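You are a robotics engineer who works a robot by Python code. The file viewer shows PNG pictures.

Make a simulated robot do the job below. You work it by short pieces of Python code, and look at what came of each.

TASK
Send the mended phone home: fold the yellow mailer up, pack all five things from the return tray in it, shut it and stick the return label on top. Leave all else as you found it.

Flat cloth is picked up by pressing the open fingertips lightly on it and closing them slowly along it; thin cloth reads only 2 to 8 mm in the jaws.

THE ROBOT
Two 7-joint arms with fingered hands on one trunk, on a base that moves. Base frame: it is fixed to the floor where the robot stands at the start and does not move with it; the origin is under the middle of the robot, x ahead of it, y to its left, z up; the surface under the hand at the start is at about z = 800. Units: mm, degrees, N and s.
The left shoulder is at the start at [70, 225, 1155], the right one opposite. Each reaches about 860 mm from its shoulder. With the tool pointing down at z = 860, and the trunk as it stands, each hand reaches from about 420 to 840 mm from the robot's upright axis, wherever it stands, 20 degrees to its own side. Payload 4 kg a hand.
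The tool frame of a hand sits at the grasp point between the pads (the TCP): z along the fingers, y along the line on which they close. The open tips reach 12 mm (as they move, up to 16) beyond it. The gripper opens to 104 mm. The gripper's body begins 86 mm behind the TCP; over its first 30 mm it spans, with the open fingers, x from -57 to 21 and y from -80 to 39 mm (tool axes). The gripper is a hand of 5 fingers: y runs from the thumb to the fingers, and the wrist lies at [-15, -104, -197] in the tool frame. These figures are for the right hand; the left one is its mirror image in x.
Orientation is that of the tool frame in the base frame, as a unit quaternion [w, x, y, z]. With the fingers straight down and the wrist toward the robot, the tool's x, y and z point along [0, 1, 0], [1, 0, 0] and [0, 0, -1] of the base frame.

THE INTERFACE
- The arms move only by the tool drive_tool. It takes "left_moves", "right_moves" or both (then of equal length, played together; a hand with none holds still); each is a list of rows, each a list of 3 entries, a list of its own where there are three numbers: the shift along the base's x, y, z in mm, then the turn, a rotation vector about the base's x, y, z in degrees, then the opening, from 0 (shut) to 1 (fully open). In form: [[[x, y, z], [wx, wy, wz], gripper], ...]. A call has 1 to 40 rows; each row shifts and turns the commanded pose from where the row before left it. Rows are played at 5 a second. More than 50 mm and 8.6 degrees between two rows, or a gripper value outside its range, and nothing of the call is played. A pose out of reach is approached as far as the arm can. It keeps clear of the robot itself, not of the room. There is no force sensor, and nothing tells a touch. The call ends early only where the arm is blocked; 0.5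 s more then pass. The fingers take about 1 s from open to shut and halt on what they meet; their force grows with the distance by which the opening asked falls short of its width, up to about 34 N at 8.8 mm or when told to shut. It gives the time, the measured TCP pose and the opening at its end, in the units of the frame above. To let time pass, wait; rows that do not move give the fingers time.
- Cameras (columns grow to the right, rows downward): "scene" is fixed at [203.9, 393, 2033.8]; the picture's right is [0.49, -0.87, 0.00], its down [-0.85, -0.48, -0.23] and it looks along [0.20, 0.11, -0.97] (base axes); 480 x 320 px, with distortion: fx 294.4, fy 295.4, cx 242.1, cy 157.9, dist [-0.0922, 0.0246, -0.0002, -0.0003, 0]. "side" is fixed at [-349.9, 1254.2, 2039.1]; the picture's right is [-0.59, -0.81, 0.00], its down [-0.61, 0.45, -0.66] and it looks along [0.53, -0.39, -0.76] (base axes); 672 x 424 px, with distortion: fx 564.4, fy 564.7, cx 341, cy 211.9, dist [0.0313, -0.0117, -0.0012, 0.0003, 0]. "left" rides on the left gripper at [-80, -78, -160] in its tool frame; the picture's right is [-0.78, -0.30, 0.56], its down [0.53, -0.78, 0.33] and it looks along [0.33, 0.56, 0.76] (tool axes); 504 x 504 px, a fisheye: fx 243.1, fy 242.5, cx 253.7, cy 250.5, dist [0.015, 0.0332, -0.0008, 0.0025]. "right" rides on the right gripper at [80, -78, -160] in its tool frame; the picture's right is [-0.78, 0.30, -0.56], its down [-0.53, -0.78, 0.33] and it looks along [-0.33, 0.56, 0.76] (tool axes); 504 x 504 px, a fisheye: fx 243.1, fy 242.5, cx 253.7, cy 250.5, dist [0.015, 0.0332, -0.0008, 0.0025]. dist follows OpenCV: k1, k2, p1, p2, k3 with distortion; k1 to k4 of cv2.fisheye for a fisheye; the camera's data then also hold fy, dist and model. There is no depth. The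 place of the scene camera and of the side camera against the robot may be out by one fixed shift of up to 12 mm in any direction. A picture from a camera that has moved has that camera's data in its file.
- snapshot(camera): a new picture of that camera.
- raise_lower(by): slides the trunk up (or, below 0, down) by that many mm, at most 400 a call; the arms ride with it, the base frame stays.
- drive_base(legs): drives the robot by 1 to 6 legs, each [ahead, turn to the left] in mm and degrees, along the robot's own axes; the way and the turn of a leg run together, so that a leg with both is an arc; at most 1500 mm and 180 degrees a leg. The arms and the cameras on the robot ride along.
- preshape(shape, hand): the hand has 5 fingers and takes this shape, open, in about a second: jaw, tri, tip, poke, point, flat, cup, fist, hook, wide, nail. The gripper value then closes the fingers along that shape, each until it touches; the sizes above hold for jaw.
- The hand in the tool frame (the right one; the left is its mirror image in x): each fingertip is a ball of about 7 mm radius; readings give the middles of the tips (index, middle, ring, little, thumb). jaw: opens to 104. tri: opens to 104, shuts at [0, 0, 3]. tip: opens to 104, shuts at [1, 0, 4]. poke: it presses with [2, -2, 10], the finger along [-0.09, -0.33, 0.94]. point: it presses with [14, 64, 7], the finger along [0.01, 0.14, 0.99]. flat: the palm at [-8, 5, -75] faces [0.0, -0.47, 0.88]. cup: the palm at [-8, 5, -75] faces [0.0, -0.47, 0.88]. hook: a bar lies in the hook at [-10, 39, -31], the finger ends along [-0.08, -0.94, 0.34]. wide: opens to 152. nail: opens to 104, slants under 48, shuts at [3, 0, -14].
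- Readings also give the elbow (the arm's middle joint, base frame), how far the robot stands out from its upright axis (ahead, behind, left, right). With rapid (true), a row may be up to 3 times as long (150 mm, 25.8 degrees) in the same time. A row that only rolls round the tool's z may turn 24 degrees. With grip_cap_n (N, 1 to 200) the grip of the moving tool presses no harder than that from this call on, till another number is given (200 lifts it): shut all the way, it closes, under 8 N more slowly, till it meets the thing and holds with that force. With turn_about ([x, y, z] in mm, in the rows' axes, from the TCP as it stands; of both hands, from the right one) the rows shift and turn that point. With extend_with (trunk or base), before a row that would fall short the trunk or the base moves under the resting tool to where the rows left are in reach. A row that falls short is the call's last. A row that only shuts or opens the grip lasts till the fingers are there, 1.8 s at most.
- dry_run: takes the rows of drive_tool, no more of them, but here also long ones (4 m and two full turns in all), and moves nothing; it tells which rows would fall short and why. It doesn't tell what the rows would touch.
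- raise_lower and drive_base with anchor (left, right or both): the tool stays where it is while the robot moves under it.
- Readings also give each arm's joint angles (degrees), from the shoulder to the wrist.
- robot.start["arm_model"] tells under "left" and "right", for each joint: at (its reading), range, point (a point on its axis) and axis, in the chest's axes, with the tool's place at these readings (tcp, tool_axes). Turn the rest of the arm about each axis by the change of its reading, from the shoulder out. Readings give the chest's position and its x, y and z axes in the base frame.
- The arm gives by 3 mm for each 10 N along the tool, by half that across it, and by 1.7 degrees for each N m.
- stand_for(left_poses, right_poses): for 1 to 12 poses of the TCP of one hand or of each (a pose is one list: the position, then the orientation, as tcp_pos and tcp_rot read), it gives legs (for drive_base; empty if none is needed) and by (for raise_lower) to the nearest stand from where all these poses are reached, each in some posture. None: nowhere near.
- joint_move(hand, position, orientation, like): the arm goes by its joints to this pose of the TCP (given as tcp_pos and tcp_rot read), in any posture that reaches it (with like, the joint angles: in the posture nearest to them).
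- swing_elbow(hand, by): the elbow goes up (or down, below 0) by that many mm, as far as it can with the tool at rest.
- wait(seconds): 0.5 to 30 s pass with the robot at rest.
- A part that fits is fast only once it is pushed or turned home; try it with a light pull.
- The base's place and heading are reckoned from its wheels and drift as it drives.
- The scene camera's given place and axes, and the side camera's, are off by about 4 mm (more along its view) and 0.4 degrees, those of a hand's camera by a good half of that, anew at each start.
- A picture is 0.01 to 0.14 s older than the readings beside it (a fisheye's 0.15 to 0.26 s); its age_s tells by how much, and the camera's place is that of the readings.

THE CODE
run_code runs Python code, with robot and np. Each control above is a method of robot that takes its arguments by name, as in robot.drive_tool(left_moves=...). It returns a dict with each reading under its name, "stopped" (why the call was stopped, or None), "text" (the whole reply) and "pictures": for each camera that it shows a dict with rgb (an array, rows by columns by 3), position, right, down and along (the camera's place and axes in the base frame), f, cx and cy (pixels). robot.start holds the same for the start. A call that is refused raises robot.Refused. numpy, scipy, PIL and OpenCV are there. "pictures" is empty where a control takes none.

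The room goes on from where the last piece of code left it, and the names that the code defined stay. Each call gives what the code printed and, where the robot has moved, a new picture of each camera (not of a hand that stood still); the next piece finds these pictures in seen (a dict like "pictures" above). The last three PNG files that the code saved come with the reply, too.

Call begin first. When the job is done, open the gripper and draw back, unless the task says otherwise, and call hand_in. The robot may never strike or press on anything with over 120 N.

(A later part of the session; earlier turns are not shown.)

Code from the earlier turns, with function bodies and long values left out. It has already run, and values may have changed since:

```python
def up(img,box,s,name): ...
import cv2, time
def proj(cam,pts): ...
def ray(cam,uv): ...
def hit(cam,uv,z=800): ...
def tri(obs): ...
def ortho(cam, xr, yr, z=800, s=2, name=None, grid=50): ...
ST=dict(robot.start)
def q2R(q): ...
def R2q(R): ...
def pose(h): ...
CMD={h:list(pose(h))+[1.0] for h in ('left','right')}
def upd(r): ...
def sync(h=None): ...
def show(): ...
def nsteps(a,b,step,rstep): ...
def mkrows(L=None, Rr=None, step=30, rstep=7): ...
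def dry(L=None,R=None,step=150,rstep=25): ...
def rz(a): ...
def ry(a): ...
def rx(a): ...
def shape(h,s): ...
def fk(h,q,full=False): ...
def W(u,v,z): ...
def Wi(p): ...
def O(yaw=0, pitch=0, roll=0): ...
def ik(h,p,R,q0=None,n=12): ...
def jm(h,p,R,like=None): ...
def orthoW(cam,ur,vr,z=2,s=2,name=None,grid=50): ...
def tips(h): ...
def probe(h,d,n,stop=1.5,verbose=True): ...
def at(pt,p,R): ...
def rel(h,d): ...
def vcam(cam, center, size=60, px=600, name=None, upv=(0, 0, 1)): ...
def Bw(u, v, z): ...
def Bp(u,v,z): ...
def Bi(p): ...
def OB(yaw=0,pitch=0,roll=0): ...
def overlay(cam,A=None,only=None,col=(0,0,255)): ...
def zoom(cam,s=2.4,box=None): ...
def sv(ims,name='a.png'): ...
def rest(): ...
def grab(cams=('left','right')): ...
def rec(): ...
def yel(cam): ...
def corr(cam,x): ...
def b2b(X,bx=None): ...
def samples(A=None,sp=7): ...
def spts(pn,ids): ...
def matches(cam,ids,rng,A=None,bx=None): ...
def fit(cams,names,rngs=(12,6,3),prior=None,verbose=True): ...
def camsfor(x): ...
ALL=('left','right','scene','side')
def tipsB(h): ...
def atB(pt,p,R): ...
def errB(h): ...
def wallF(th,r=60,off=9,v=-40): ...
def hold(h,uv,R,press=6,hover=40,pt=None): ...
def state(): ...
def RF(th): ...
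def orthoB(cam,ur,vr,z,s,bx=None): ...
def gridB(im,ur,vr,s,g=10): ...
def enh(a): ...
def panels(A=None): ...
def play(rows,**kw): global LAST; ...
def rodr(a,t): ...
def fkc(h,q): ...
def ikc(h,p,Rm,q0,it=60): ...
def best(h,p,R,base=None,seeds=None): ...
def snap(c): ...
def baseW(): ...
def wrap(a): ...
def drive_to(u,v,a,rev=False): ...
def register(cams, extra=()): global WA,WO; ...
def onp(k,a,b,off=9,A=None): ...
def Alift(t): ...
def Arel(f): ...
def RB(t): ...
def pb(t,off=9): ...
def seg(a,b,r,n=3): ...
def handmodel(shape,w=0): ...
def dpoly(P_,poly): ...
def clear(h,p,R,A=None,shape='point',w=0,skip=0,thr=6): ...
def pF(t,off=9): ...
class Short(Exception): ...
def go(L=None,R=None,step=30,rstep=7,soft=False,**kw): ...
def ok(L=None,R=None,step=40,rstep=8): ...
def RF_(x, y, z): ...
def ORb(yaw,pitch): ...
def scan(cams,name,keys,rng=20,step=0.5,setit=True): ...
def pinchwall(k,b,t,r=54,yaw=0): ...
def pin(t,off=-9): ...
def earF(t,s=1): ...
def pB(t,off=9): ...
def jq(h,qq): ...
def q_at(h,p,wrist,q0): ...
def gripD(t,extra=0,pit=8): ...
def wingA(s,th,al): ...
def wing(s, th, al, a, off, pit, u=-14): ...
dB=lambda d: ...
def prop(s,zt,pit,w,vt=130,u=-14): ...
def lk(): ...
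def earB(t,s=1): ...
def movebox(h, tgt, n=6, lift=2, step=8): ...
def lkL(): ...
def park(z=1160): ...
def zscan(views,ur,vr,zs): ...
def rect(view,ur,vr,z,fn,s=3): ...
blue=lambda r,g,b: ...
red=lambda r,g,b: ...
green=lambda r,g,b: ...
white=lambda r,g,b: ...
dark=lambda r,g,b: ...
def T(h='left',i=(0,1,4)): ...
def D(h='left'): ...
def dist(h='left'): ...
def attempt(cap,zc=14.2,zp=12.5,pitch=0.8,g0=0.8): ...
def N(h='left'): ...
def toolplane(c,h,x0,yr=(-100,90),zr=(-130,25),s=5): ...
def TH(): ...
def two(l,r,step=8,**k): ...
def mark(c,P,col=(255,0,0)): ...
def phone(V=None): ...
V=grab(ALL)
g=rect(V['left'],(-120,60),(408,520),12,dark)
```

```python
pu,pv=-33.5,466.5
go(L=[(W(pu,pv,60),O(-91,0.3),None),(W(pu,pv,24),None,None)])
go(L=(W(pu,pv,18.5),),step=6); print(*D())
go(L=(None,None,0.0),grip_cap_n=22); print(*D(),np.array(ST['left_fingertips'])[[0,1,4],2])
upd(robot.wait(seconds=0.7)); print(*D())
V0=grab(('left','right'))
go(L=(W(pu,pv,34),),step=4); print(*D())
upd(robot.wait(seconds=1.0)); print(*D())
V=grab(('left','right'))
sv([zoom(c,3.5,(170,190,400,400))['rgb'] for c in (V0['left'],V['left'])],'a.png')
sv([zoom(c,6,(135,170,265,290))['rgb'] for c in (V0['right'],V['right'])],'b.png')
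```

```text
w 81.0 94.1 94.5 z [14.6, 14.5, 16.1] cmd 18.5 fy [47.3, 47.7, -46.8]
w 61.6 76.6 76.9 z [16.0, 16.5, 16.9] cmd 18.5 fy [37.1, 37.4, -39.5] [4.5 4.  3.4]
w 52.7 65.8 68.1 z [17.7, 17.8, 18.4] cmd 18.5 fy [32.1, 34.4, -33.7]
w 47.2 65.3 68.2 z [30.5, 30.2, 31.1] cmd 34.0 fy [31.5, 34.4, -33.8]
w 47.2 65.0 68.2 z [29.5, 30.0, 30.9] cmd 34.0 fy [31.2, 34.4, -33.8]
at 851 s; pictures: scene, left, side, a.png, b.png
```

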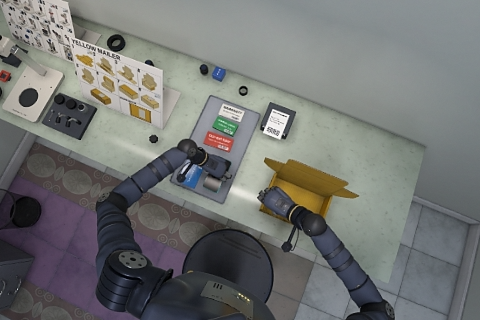

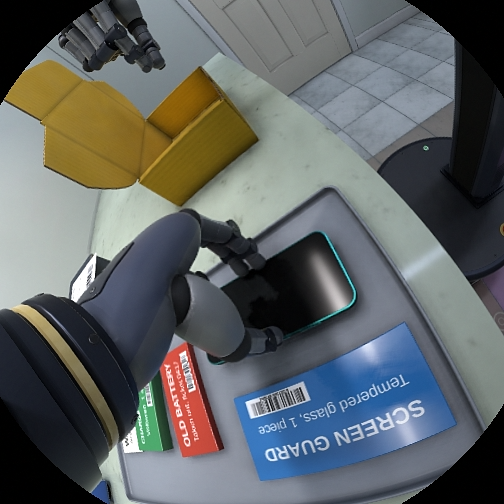

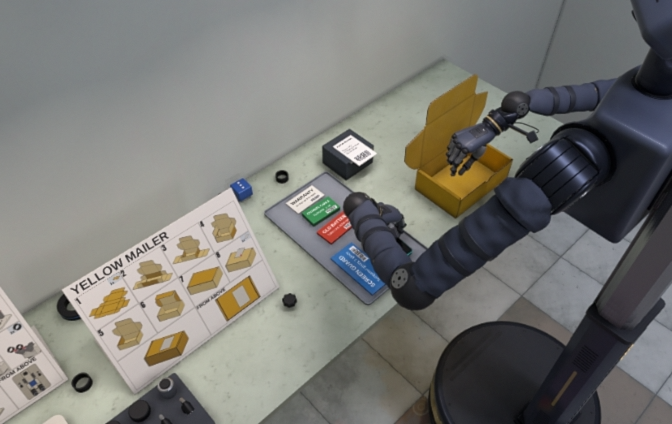

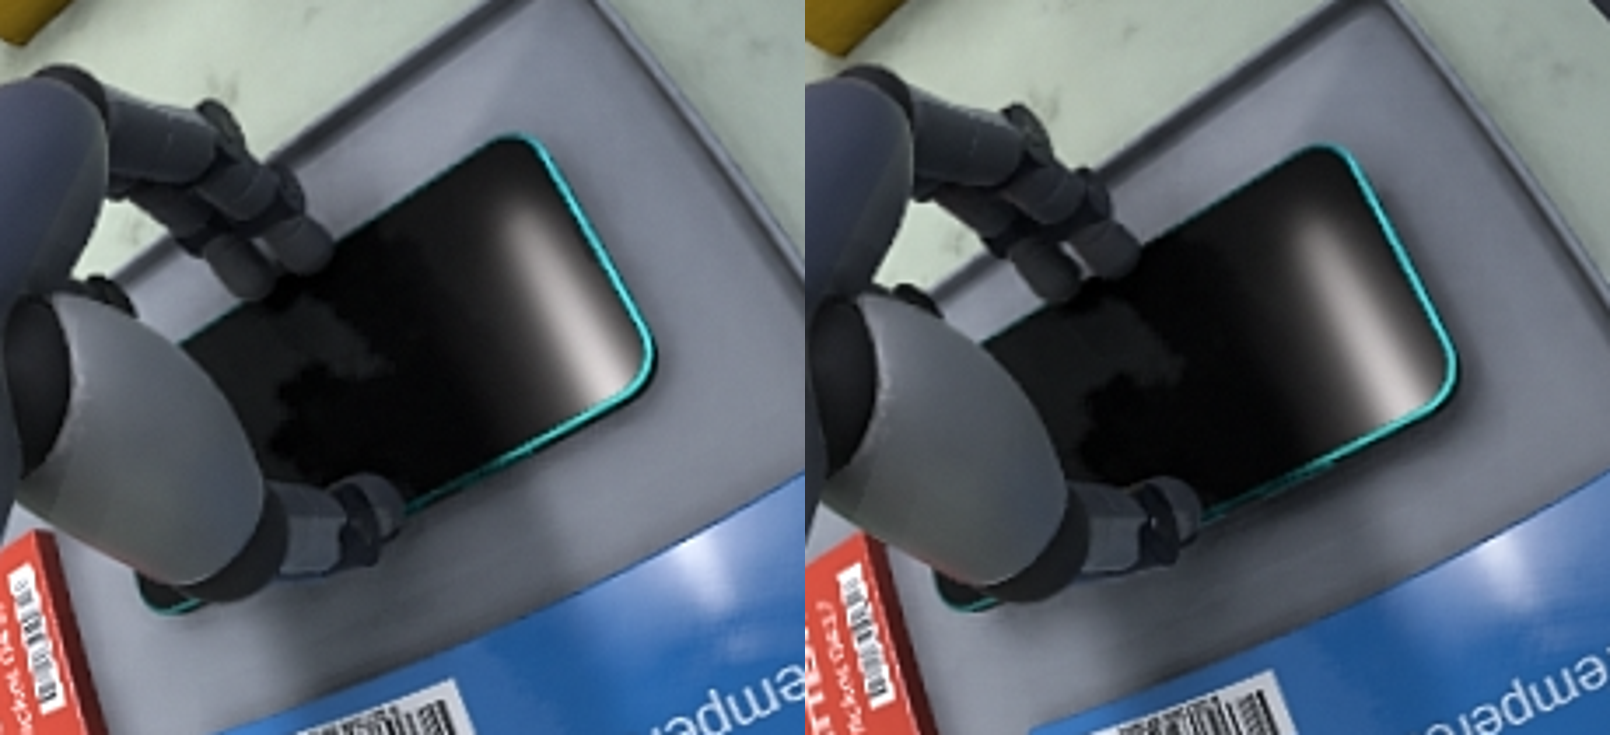

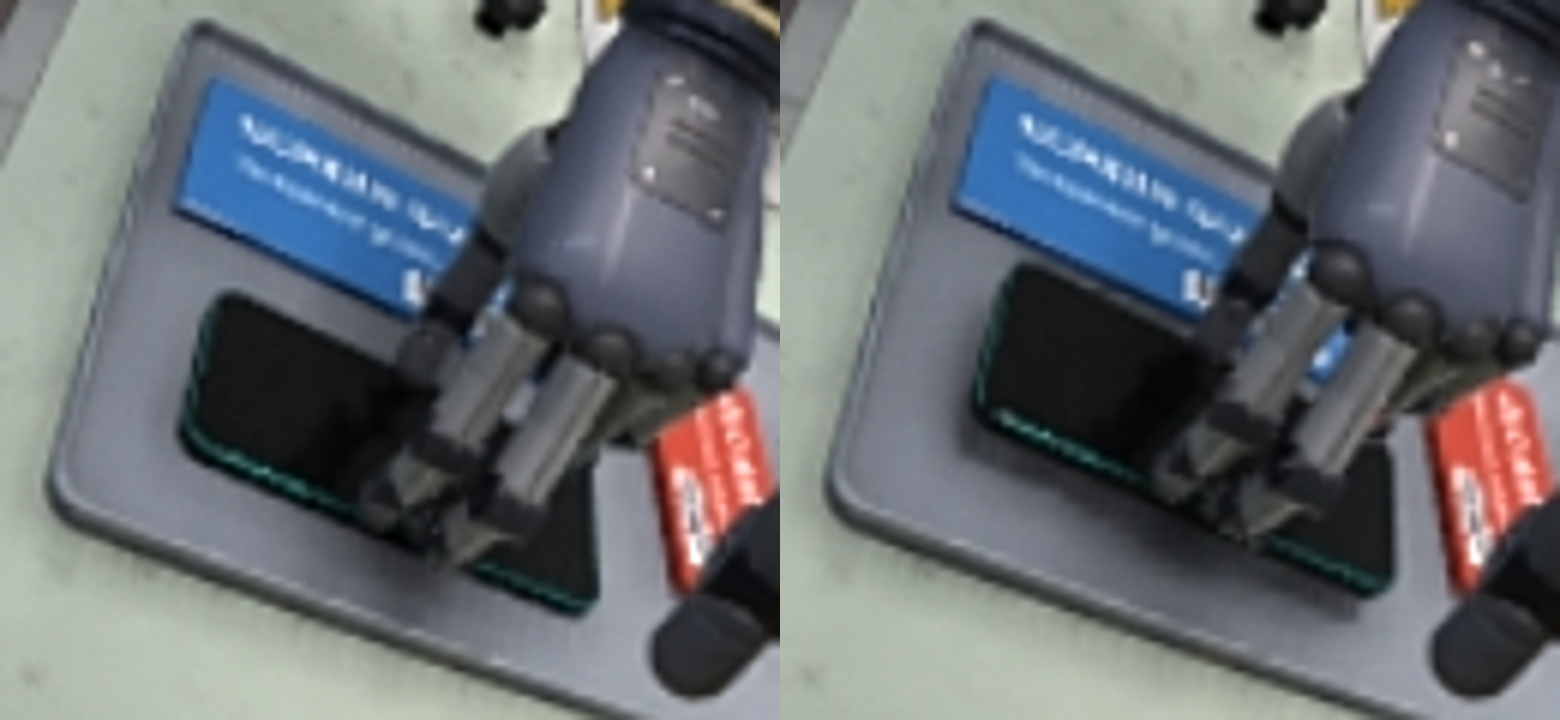

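```python
cA=V['left']
go(L=[(W(pu,pv,42),O(-80,0.3),None),(W(pu,pv,32),O(-100,0.3),None),(W(pu,pv,42),O(-91,0.3),None),(W(pu,pv,34),O(-91,0.3),None)],step=20); print(*D())
upd(robot.wait(seconds=8)); print(*D())
V=grab(('left',))
def shift(a,b,box):
    A=cv2.cvtColor(a['rgb'],cv2.COLOR_RGB2GRAY).astype(np.float32)[box[1]:box[3],box[0]:box[2]]
    B=cv2.cvtColor(b['rgb'],cv2.COLOR_RGB2GRAY).astype(np.float32)[box[1]:box[3],box[0]:box[2]]
    M=np.eye(2,3,dtype=np.float32)
    cc,M=cv2.findTransformECC(A,B,M,cv2.MOTION_TRANSLATION)
    return round(cc,3),M[:,2].round(2)
print(shift(cA,V['left'],(300,226,335,250)),shift(cA,V['left'],(335,280,362,318)),shift(cA,V['left'],(205,352,228,368)))
sv([zoom(c,3.5,(170,190,400,400))['rgb'] for c in (cA,V['left'])],'a.png')
```

```text
w 46.6 65.6 68.4 z [30.5, 30.1, 30.3] cmd 34.0 fy [31.6, 34.4, -34.0]
w 46.6 65.6 68.4 z [30.5, 30.1, 30.3] cmd 34.0 fy [31.6, 34.4, -34.0]
(0.994, array([ 0.1, -0.2], dtype=float32)) (0.987, array([ 0.3, -0.5], dtype=float32)) (0.99, array([0.3, 0. ], dtype=float32))
at 861 s; pictures: scene, side, a.png
```

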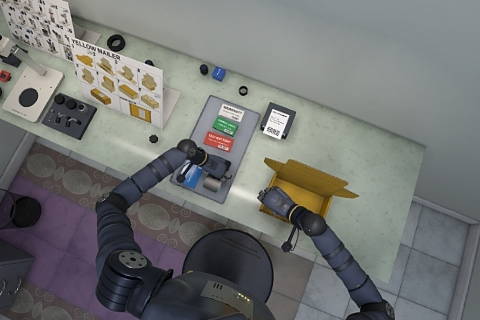

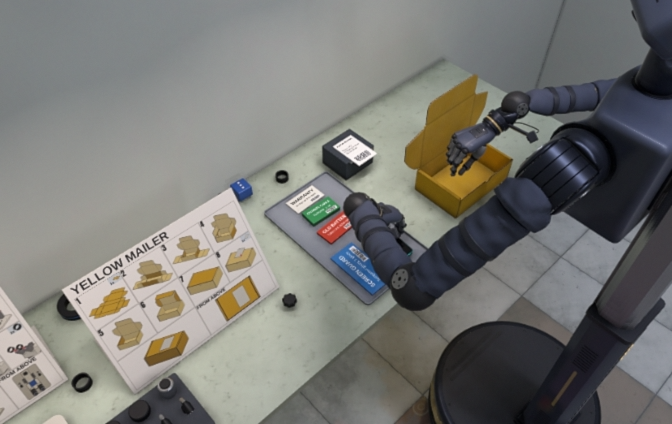

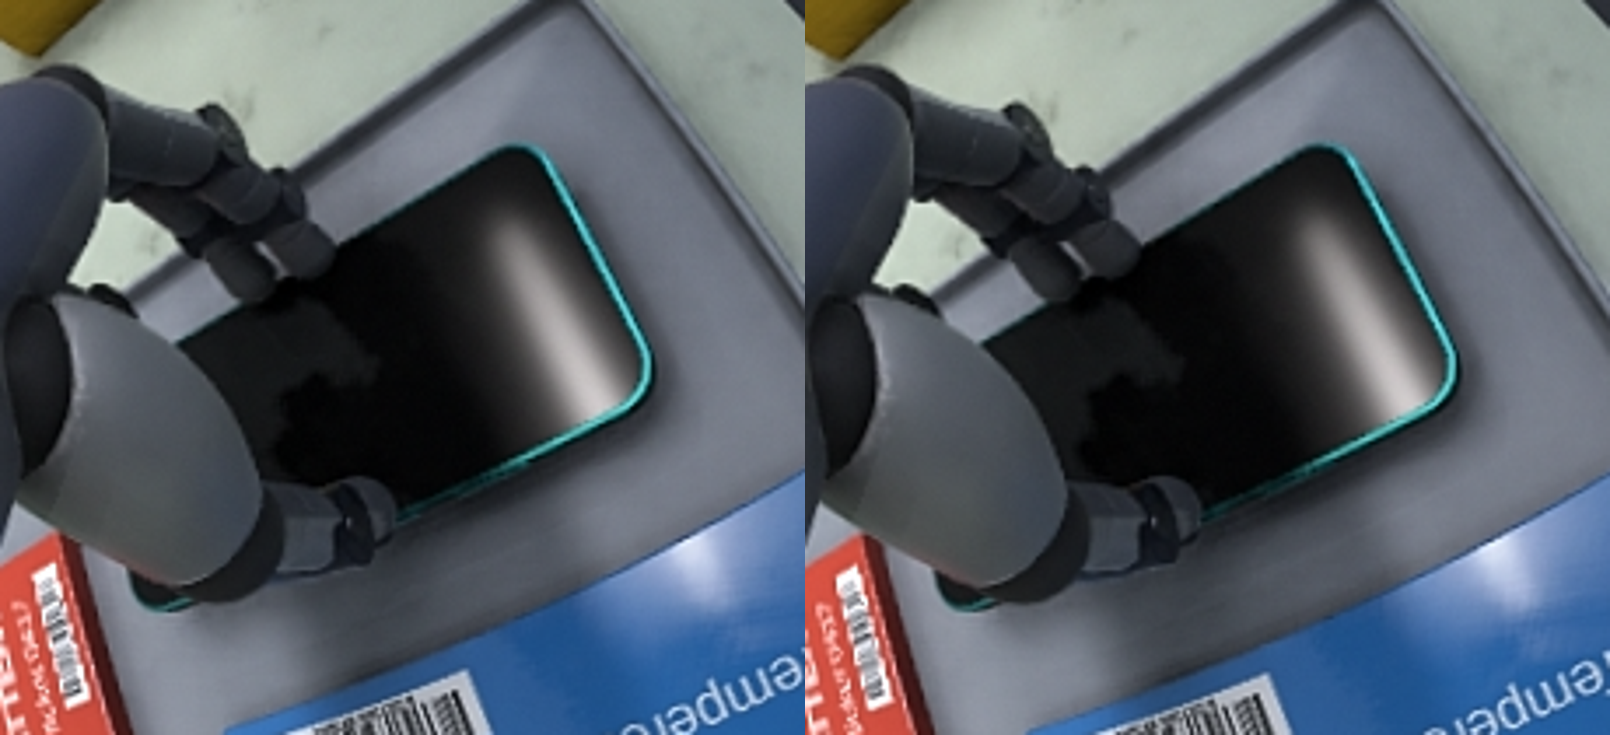

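```python
go(R=[(W(-70,120,200),O(65,10),None),(Bp(-20,-190,190),OB(55,0),None)],step=25)
path=[(W(-33,440,45),O(-85,0.3),None),(W(-40,365,70),O(-45,0.3),None),(W(-35,350,118),O(-25,0.3),None),(Bp(0,130,120),OB(0,0.3),None),(Bp(4,0,120),OB(0,0.3),None),(Bp(4,0,24),OB(0,0.3),None)]
print(ok(L=path))
for p,R,_ in path: print(Wi(p).round(0),clear('left',p,R,shape='jaw',w=55,thr=15))
print(clear('left',Bp(4,0,22),OB(0,0),shape='jaw',w=80,thr=15))
print(*D())
```

```text
every row is in reach
[-33. 440.  45.] {}
[-40. 365.  70.] {}
[-35. 350. 118.] {}
[-22. 262. 120.] {}
[-19. 132. 120.] {}
[-19. 132.  24.] {'floor': (9, [11, 35, 4]), 'table': 12}
{'floor': (7, [11, 48, 4]), 'table': 10}
w 46.6 65.6 68.4 z [30.4, 30.0, 30.5] cmd 34.0 fy [31.6, 34.4, -34.0]
at 865 s; pictures: scene, right, side
```

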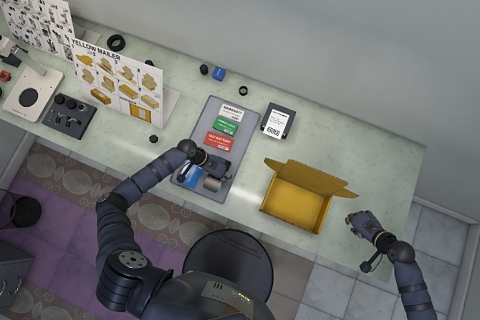

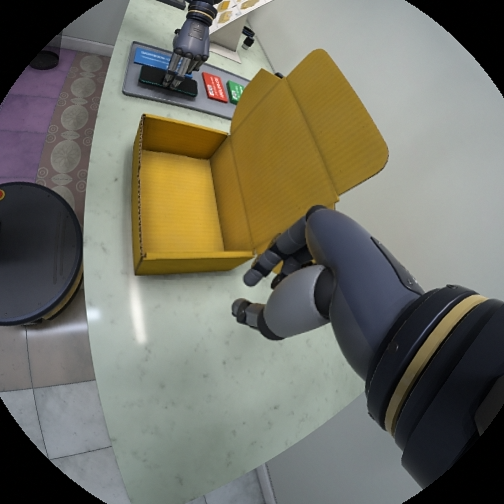

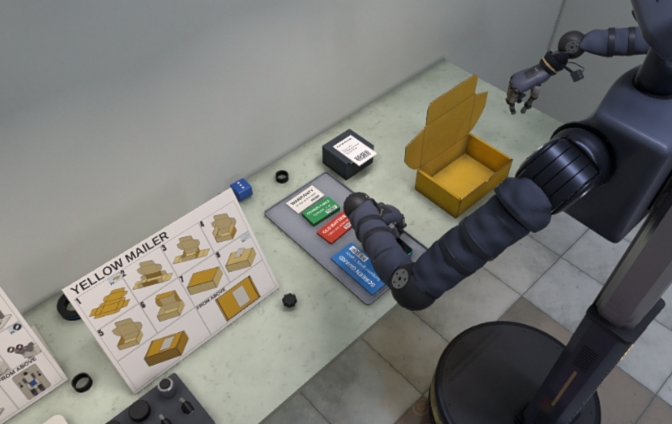

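```python
go(L=path[:-1]+[(Bp(4,0,45),OB(0,0.3),None)],step=16,rstep=4.5)
print(*D())
V=grab(ALL)
sv([zoom(V['left'],1.6)['rgb'],zoom(V['right'],3,(100,80,330,300))['rgb']],'a.png')
```

```text
w 46.3 65.6 68.4 z [42.0, 41.6, 42.3] cmd 45.0 fy [31.6, 34.4, -34.0]
at 873 s; pictures: scene, left, side, a.png
```

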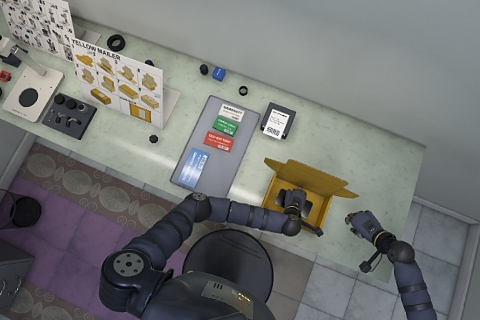

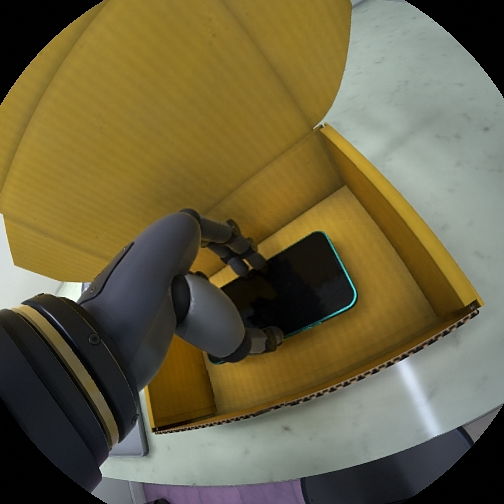

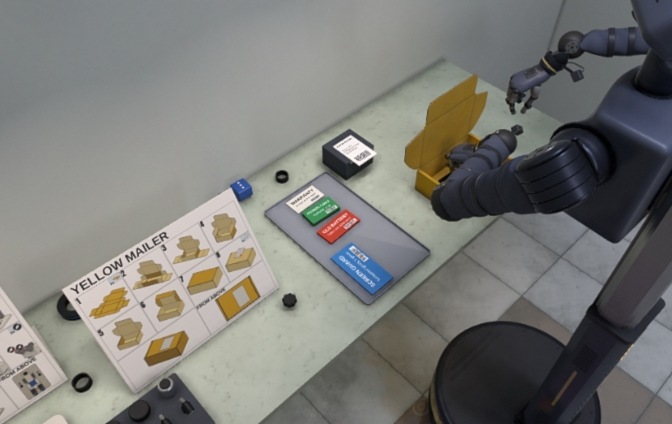

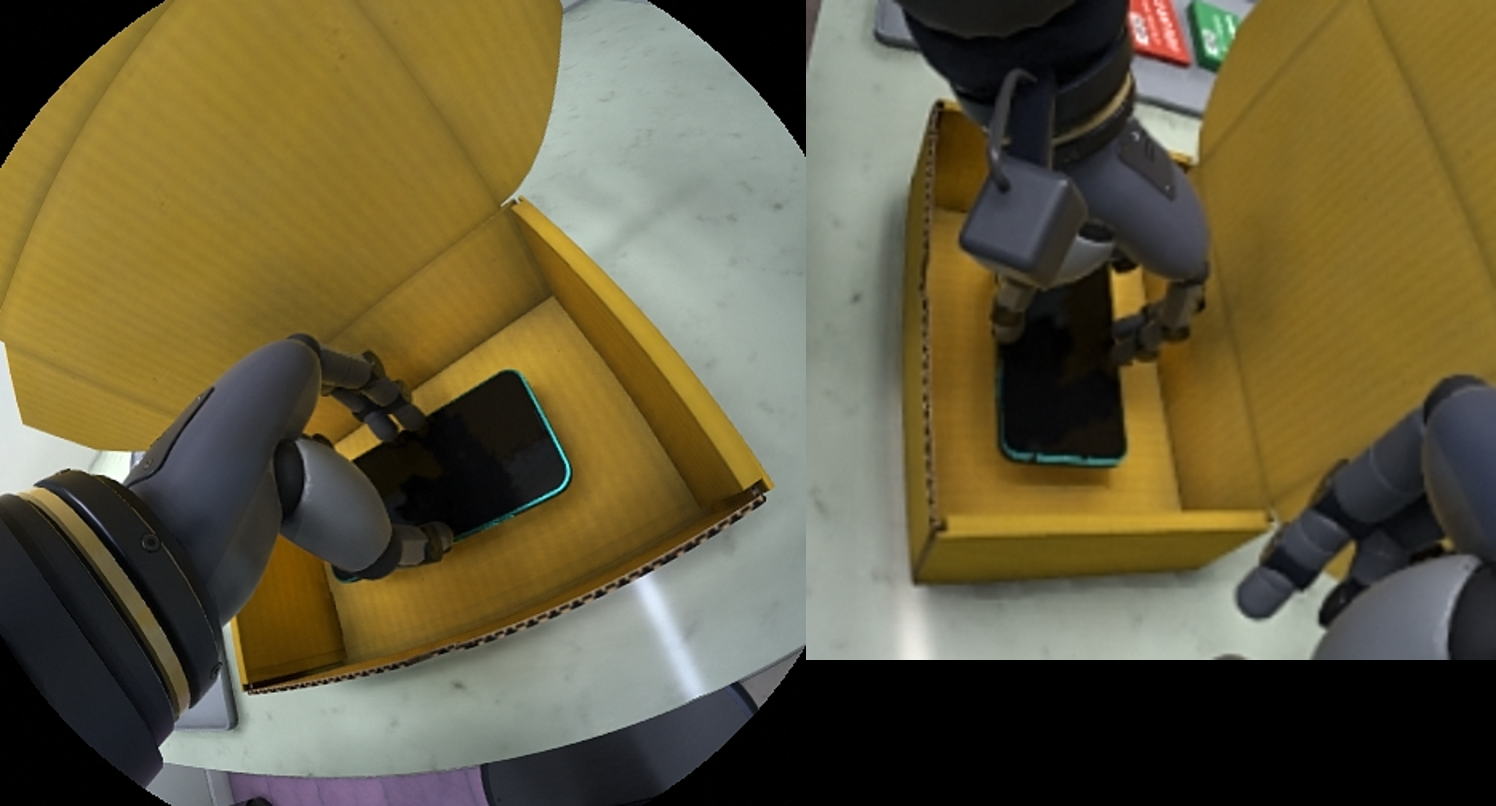

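```python
go(L=(Bp(4,0,27),),step=7); print(*D())
go(L=(Bp(4,0,22.5),),step=3); print(*D())
go(L=(None,None,0.64),grip_cap_n=200); print(*D())
go(L=(Bp(4,0,45),),step=10)
go(L=(Bp(0,0,125),),step=25)
cb=snap('right')
go(L=[(W(-30,350,125),O(-40,0),None),(W(0,560,110),O(-90,0),0.84)])
V=grab(ALL); g=rect(V['left'],(-140,50),(520,630),8.5,blue); print(g)
sv([zoom(V['left'],1.4)['rgb'],zoom(V['right'],3,(100,80,330,300))['rgb']],'a.png')
```

```text
w 46.3 65.6 68.4 z [24.0, 23.6, 24.3] cmd 27.0 fy [31.6, 34.4, -34.0]
w 46.3 65.6 68.4 z [19.2, 18.8, 19.5] cmd 22.5 fy [31.6, 34.4, -34.0]
w 67.1 82.2 81.1 z [20.9, 19.5, 21.5] cmd 22.5 fy [40.6, 39.5, -41.6]
[-43.  573.7 158.3  79.7   0. ]
at 883 s; pictures: scene, left, side, a.png
```

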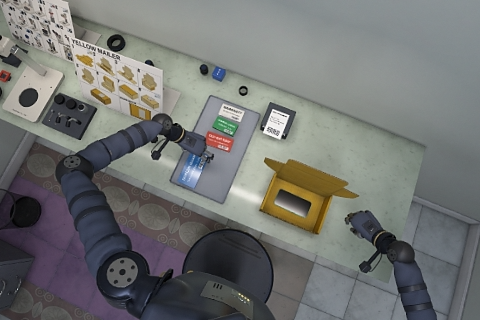

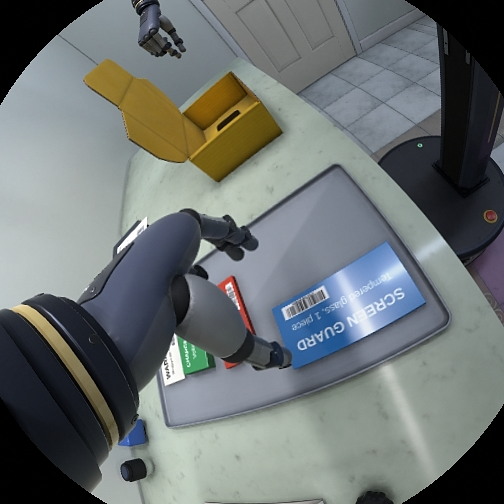

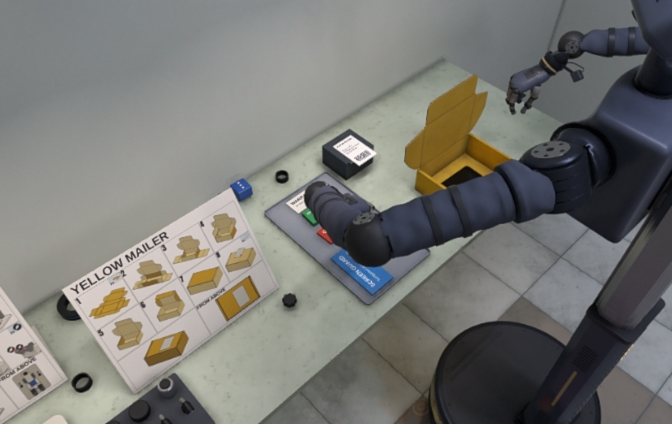

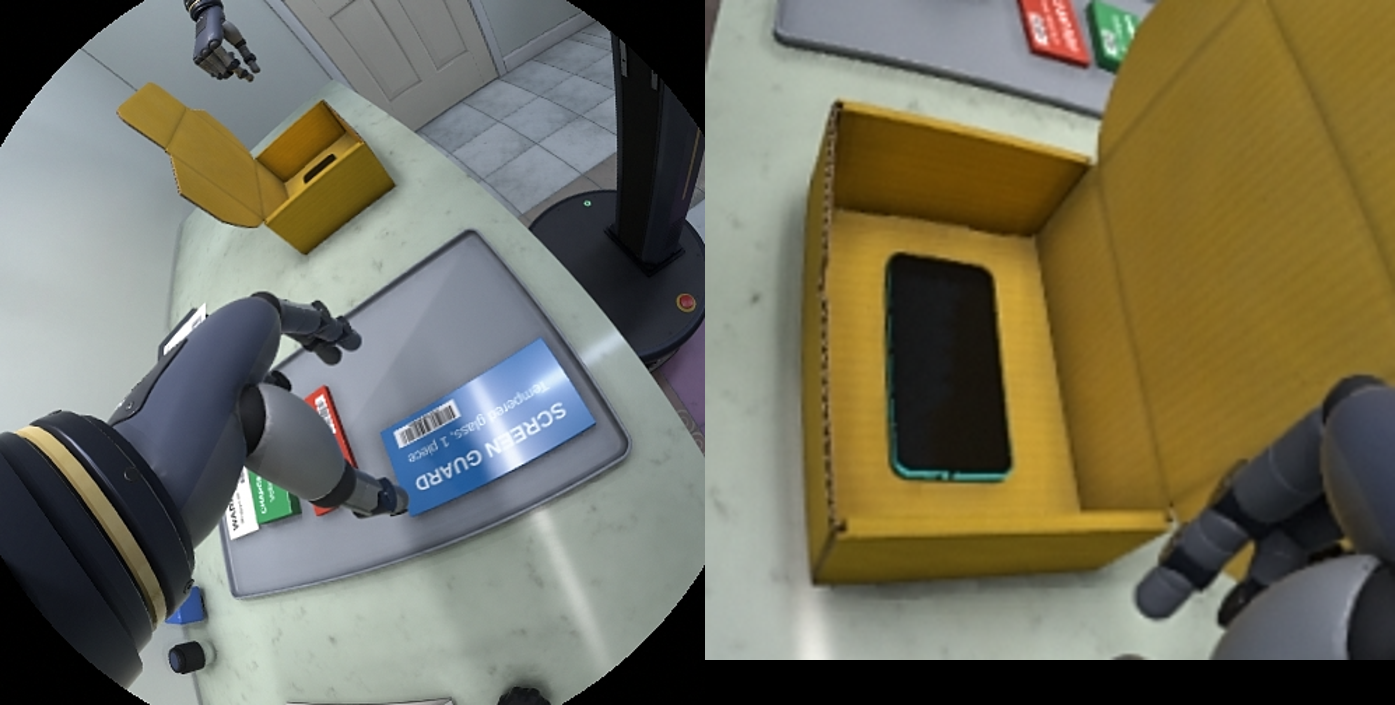

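```python
gu,gv=g[0]-1.5,g[1]
go(L=[(W(gu,gv,60),O(-90,0.3),None),(W(gu,gv,24),None,None)])
go(L=(W(gu,gv,16),),step=5); print(*D())
go(L=(None,None,0.0),grip_cap_n=14); print(*D())
upd(robot.wait(seconds=1.5)); print(*D())
V0=grab(('left',))
go(L=(W(gu,gv,34),),step=4); print(*D())
upd(robot.wait(seconds=1.5)); print(*D())
V=grab(('left','right'))
sv([zoom(c,3,(160,190,410,400))['rgb'] for c in (V0['left'],V['left'])],'a.png')
sv([zoom(V['right'],6,(110,20,250,120))['rgb']],'b.png')
```

```text
w 88.1 103.3 102.7 z [13.0, 12.8, 13.2] cmd 16.0 fy [50.8, 50.2, -52.5]
w 71.1 87.2 87.1 z [13.9, 13.6, 14.2] cmd 16.0 fy [43.3, 43.2, -43.9]
w 60.6 75.6 77.5 z [15.5, 15.8, 16.4] cmd 16.0 fy [36.5, 38.4, -39.1]
w 60.3 74.4 77.5 z [29.6, 30.4, 31.7] cmd 34.0 fy [36.2, 39.3, -38.2]
w 60.3 74.4 77.5 z [29.3, 30.1, 31.4] cmd 34.0 fy [36.2, 39.3, -38.2]
at 892 s; pictures: scene, left, side, a.png, b.png
```

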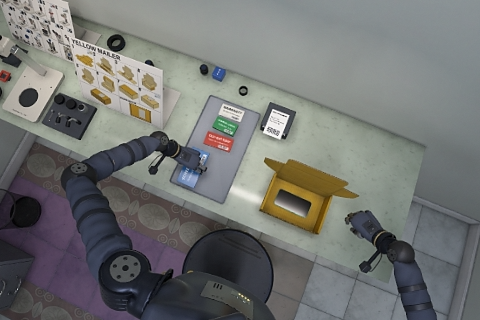

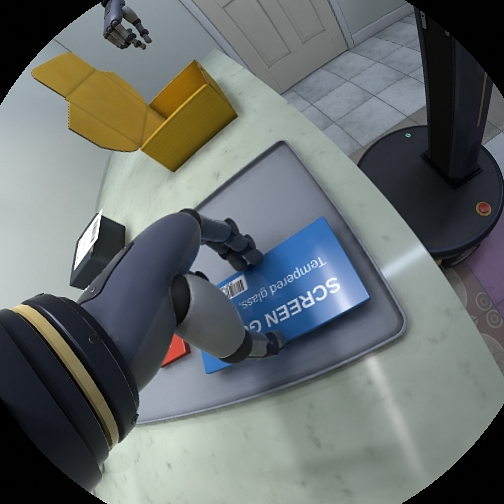

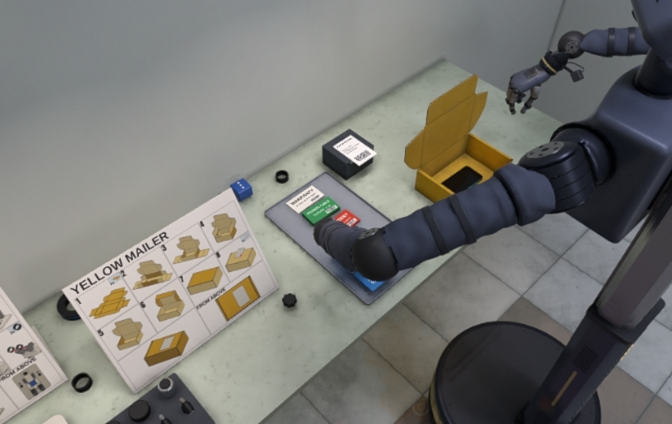

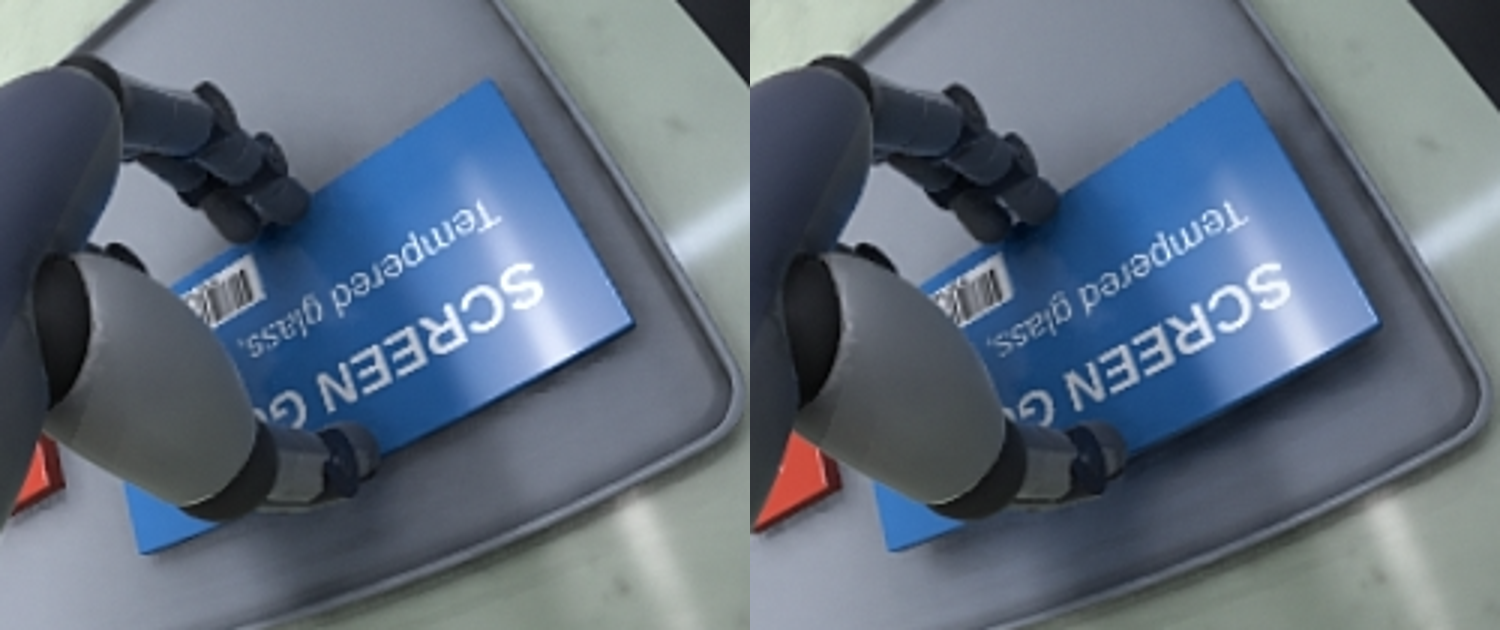

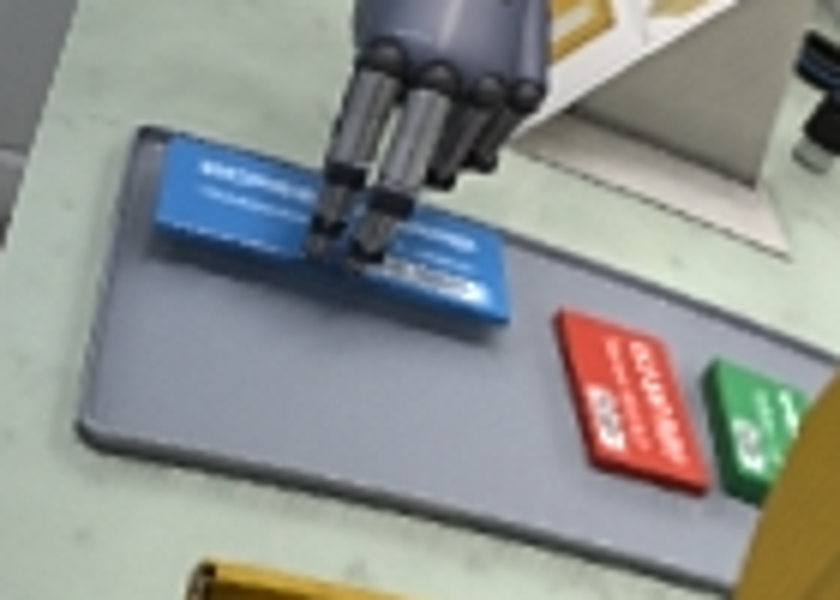

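```python
path=[(W(-40,470,50),O(-80,0.3),None),(W(-40,385,70),O(-45,0.3),None),(W(-35,360,116),O(-25,0.3),None),(Bp(0,130,118),OB(0,0.3),None),(Bp(4,0,118),OB(0,0.3),None),(Bp(4,0,40),OB(0,0.3),None)]
r=ok(L=path); print(r)
assert r.startswith('every')
go(L=path,step=16,rstep=4.5); print(*D())
cb=grab(('left','right'))
assert dist()>72
go(L=(Bp(4,0,28),),step=3); print(*D())
go(L=(None,None,0.74),grip_cap_n=200); print(*D())
go(L=(Bp(4,0,50),),step=10)
go(L=(Bp(0,0,125),),step=25)
go(L=[(W(-30,350,125),O(-40,0),None),(W(60,470,130),O(-45,0),0.7),(W(215,560,120),O(-80,0),0.7)])
V=grab(ALL)
print(rect(V['left'],(60,140),(450,600),12,red),rect(V['left'],(140,215),(450,600),19,green),rect(V['left'],(212,283),(450,600),7,white))
sv([zoom(V['left'],1.4)['rgb'],zoom(V['right'],3,(100,80,330,300))['rgb']],'a.png'); show()
```

```text
every row is in reach
w 60.3 74.4 77.5 z [35.2, 36.1, 37.0] cmd 40.0 fy [36.2, 39.3, -38.2]
w 60.3 74.4 77.5 z [23.0, 23.8, 24.6] cmd 28.0 fy [36.2, 39.3, -38.2]
w 79.1 92.5 94.1 z [24.4, 25.4, 24.7] cmd 28.0 fy [44.8, 46.4, -47.7]
{'left hand out of reach, approached as far as the arm can': 'row 20 (row 20: the arm is stretched; short by 28.0 mm and 6.0 degrees)'}
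SHORT: ['left hand out of reach, approached as far as the arm can: row 20 (row 20: the arm is stretched; short by 28.0 mm and 6.0 degrees)']
Traceback (most recent call last):
  File "code144", line 11, in <module>
    go(L=[(W(-30,350,125),O(-40,0),None),(W(60,470,130),O(-45,0),0.7),(W(215,560,120),O(-80,0),0.7)])
    ~~^^^^^^^^^^^^^^^^^^^^^^^^^^^^^^^^^^^^^^^^^^^^^^^^^^^^^^^^^^^^^^^^^^^^^^^^^^^^^^^^^^^^^^^^^^^^^^^
  File "code52", line 11, in go
    if not soft: raise Short(r['stopped'])
                 ^^^^^^^^^^^^^^^^^^^^^^^^^
Short: short
at 911 s; pictures: scene, left, side
```

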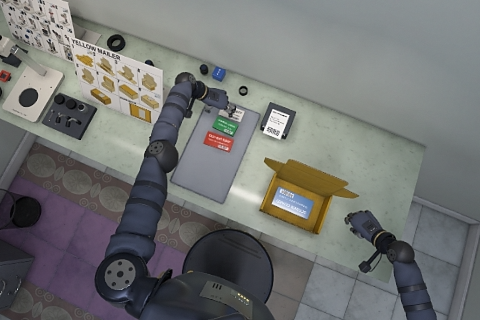

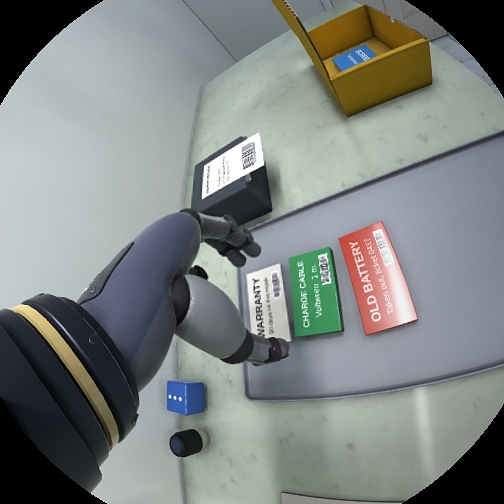

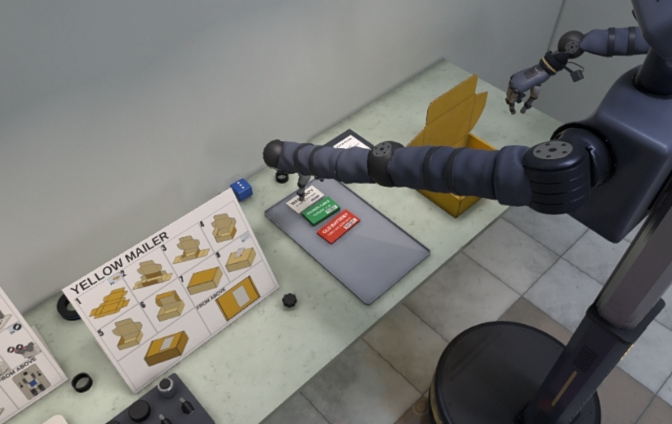

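```python
V=grab(ALL)
print(rect(V['left'],(60,140),(450,600),12,red),rect(V['left'],(140,215),(450,600),19,green))
sv([np.array(orthoW(V['left'],(50,300),(430,620),12,3,grid=20)),zoom(V['right'],3,(100,80,330,300))['rgb']],'a.png'); show()
for u in (103,177,247):
    for pit in (0,):
        print(u,[ (round(b[0],1),b[1].round(0).tolist()) for b in best('left',W(u,522,12),O(0,pit))][:2], ok(L=[(W(100,522,100),O(0,0),None),(W(u,522,12),O(0,pit),None)]))
```

```text
[103.4 520.2  57.3 119.2   3.3] [176.  520.5  55.7  99.7  -2.7]
left [567.5 678.7 921.1] err [0.2 0.1 0.1] rot err 0.2 w 75.0 tri J [  66.   20.  -73.    7.  118.  -71. -100.] elb [ 275.  669. 1233.]
right [405.9  53.4 990.6] err [-0.1  2.   0.6] rot err 0.4 w 13.1 tip J [ 27.  76. -49. 110.  92. -43. -36.] elb [ 118. -211. 1273.]
t 911.2 base [-54.6, 315.7, 5.3] chest [-57.3, 318.8, 1353.4]
103 [(np.float64(57.8), [23.0, 35.0, -43.0, 77.0, 19.0, -44.0, 39.0]), (np.float64(-38.2), [12.0, 5.0, 4.0, 77.0, -164.0, 52.0, 172.0])] every row is in reach
177 [(np.float64(48.9), [34.0, 26.0, -43.0, 56.0, 26.0, -39.0, 28.0]), (np.float64(-28.2), [26.0, 7.0, -0.0, 56.0, -164.0, 46.0, 172.0])] every row is in reach
247 [(np.float64(5.9), [54.0, 8.0, -36.0, 8.0, 42.0, -24.0, -5.0]), (np.float64(-4.7), [57.0, 8.0, -69.0, 4.0, -104.0, 21.0, 172.0])] every row is in reach
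at 911 s; pictures: scene, side, a.png
```

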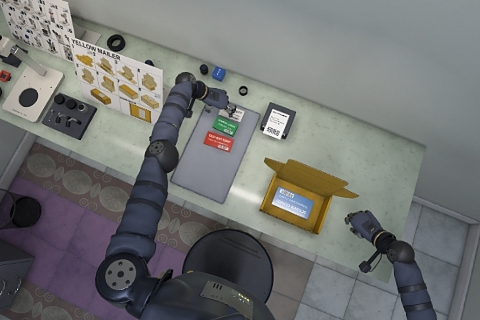

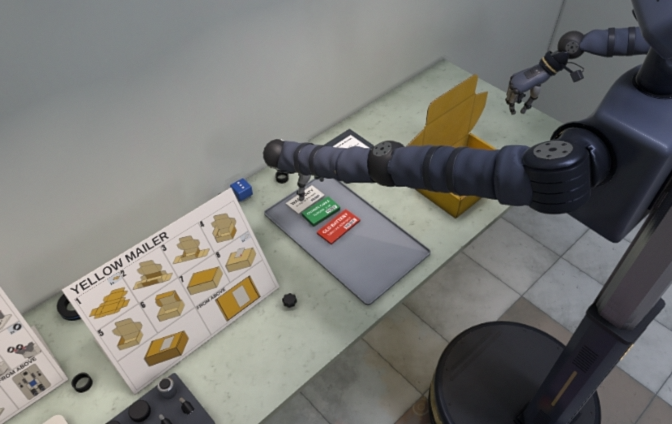

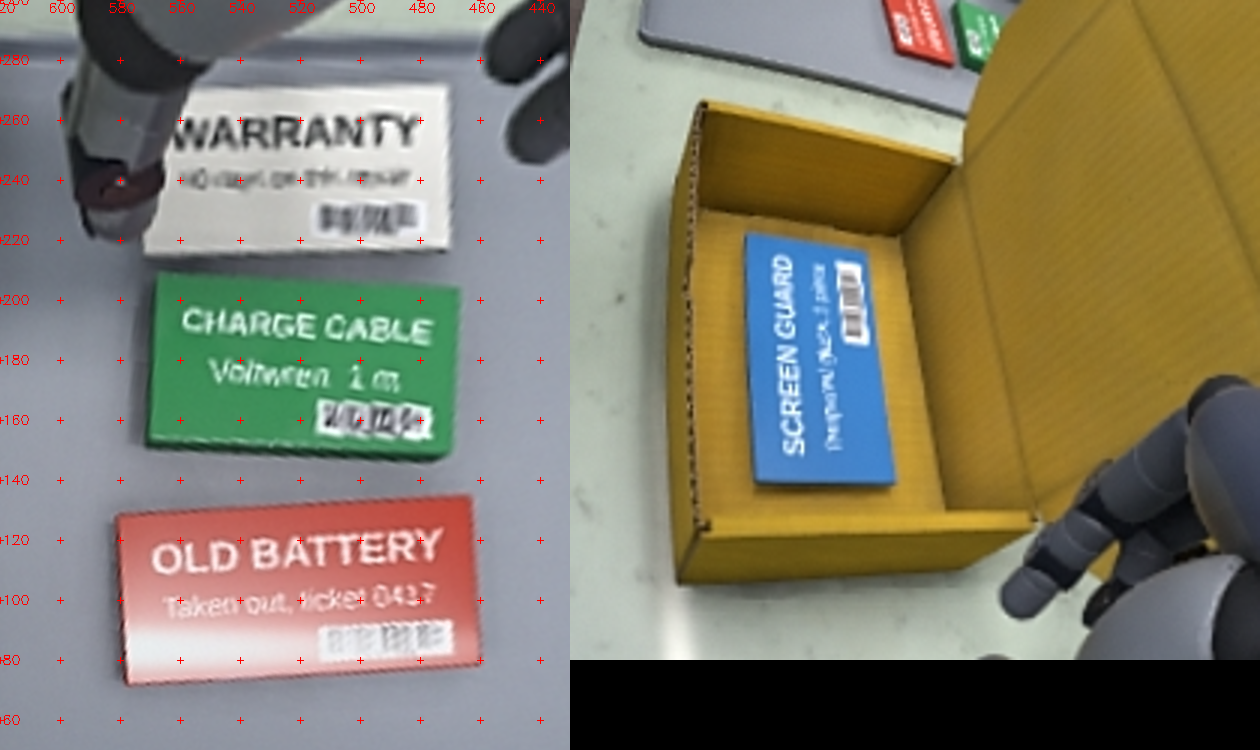

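```python
def pick(u,v,a,width,top,cap=14,hover=70):
    g=(width+12-15.5)/104
    go(L=[(W(u,v,top+hover),O(a,0.3),g),(W(u,v,top+18),None,None)],grip_cap_n=200)
    e=Wi(pose('left')[0])-Wi(CMD['left'][0]); u2,v2=u-e[0]*0.7,v-e[1]*0.7
    go(L=(W(u2,v2,top+7.3),),step=5); print(*D(),T())
    go(L=(None,None,0.0),grip_cap_n=cap); print(*D())
    upd(robot.wait(seconds=1.5)); print(*D())
    c0=snap('left')
    go(L=(W(u2,v2,top+26),),step=4); print(*D())
    upd(robot.wait(seconds=1.2)); print(*D())
    c1=snap('left')
    sv([zoom(c,3,(160,190,410,400))['rgb'] for c in (c0,c1)],'a.png')
go(L=(W(110,540,110),O(-30,0),None))
pick(103,520.2,3.3,57.3,12,cap=15)
```

```text
w 54.8 69.1 70.5 z [17.4, 16.6, 17.9] cmd 19.3 fy [34.0, 35.4, -35.1] [[137.9, 515.9, 17.4], [138.4, 532.3, 16.6], [68.5, 519.1, 17.9]]
w 50.8 64.5 63.8 z [17.2, 17.6, 17.7] cmd 19.3 fy [33.7, 33.0, -30.8]
w 41.8 55.1 57.5 z [20.7, 19.3, 20.6] cmd 19.3 fy [28.9, 31.3, -26.2]
w 41.5 56.2 58.3 z [33.1, 33.8, 34.3] cmd 38.0 fy [29.0, 31.1, -27.2]
w 41.5 56.2 58.3 z [32.9, 33.6, 34.1] cmd 38.0 fy [29.0, 31.1, -27.2]
at 921 s; pictures: scene, left, side, a.png
```

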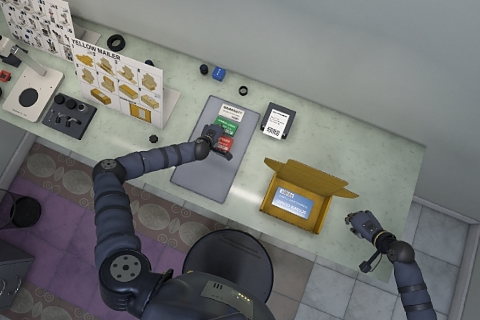

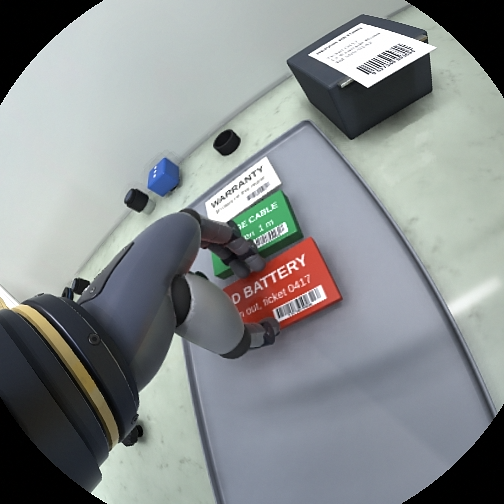

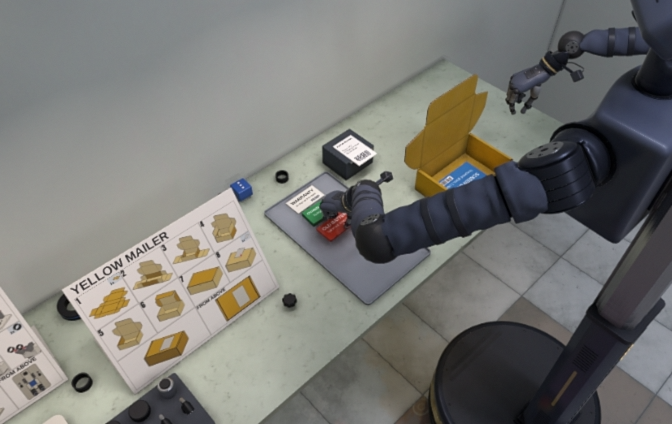

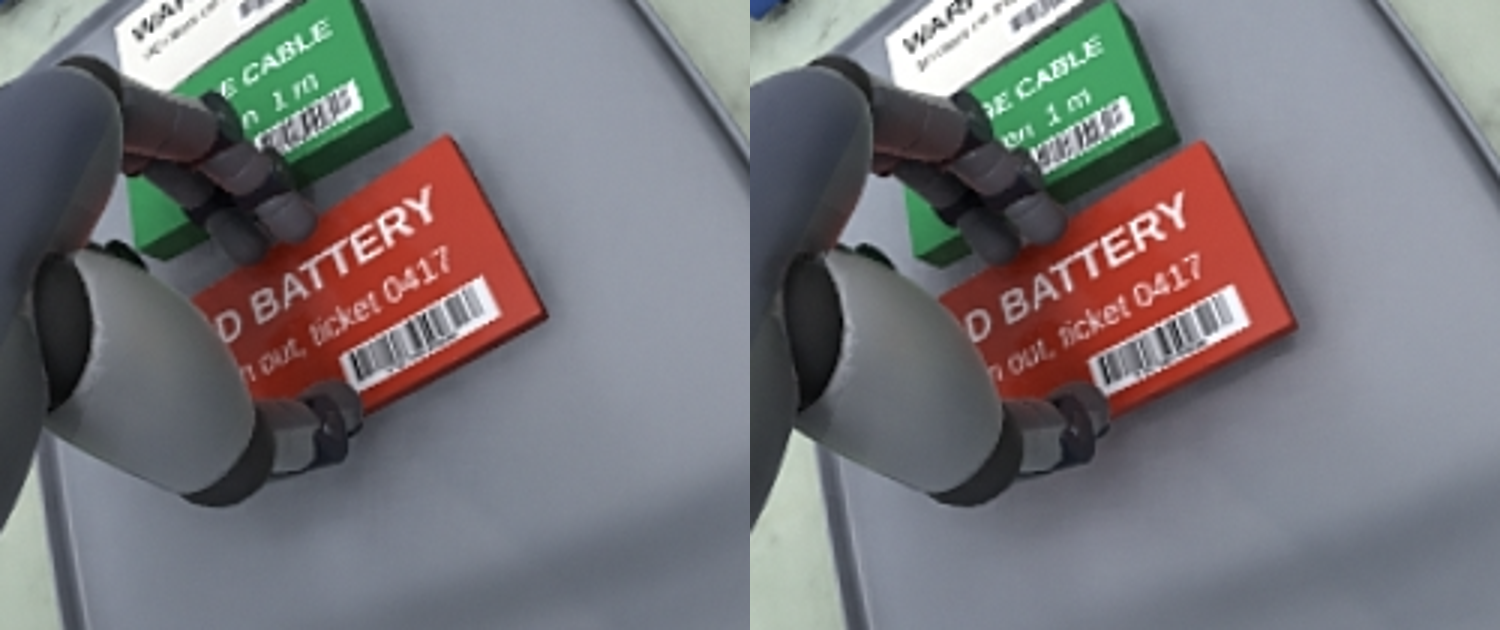

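```python
def place(z,dmin,gopen,hi=118):
    path=[(W(20,470,55),O(0,0.3),None),(W(-30,400,70),O(0,0.3),None),(W(-30,360,hi),O(0,0.3),None),(Bp(0,130,hi),OB(0,0.3),None),(Bp(4,0,hi),OB(0,0.3),None),(Bp(4,0,z+11),OB(0,0.3),None)]
    r=ok(L=path); print(r); assert r.startswith('every')
    go(L=path,step=16,rstep=4.5); print(*D())
    assert dist()>dmin
    go(L=(Bp(4,0,z),),step=3); print(*D())
    go(L=(None,None,gopen),grip_cap_n=200); print(*D())
    go(L=(Bp(4,0,z+22),),step=10)
    go(L=(Bp(0,0,125),),step=25)
    go(L=[(W(-30,350,125),O(0,0),None),(W(150,540,110),O(0,0),None)])
place(37.5,52,0.54)
V=grab(ALL)
g=rect(V['left'],(140,215),(450,600),19,green); print(g)
sv([np.array(orthoW(V['left'],(50,300),(430,620),19,3,grid=20)),zoom(V['right'],3,(100,80,330,300))['rgb']],'a.png')
```

```text
every row is in reach
w 41.4 54.7 58.3 z [43.3, 42.6, 43.3] cmd 48.5 fy [27.5, 31.1, -27.2]
w 41.4 54.7 58.3 z [33.7, 33.0, 33.6] cmd 37.5 fy [27.5, 31.1, -27.2]
w 56.2 71.7 71.6 z [32.5, 32.4, 33.9] cmd 37.5 fy [35.0, 34.9, -36.7]
[175.1 520.5  57.1  99.3  -2.7]
at 939 s; pictures: scene, left, side, a.png
```

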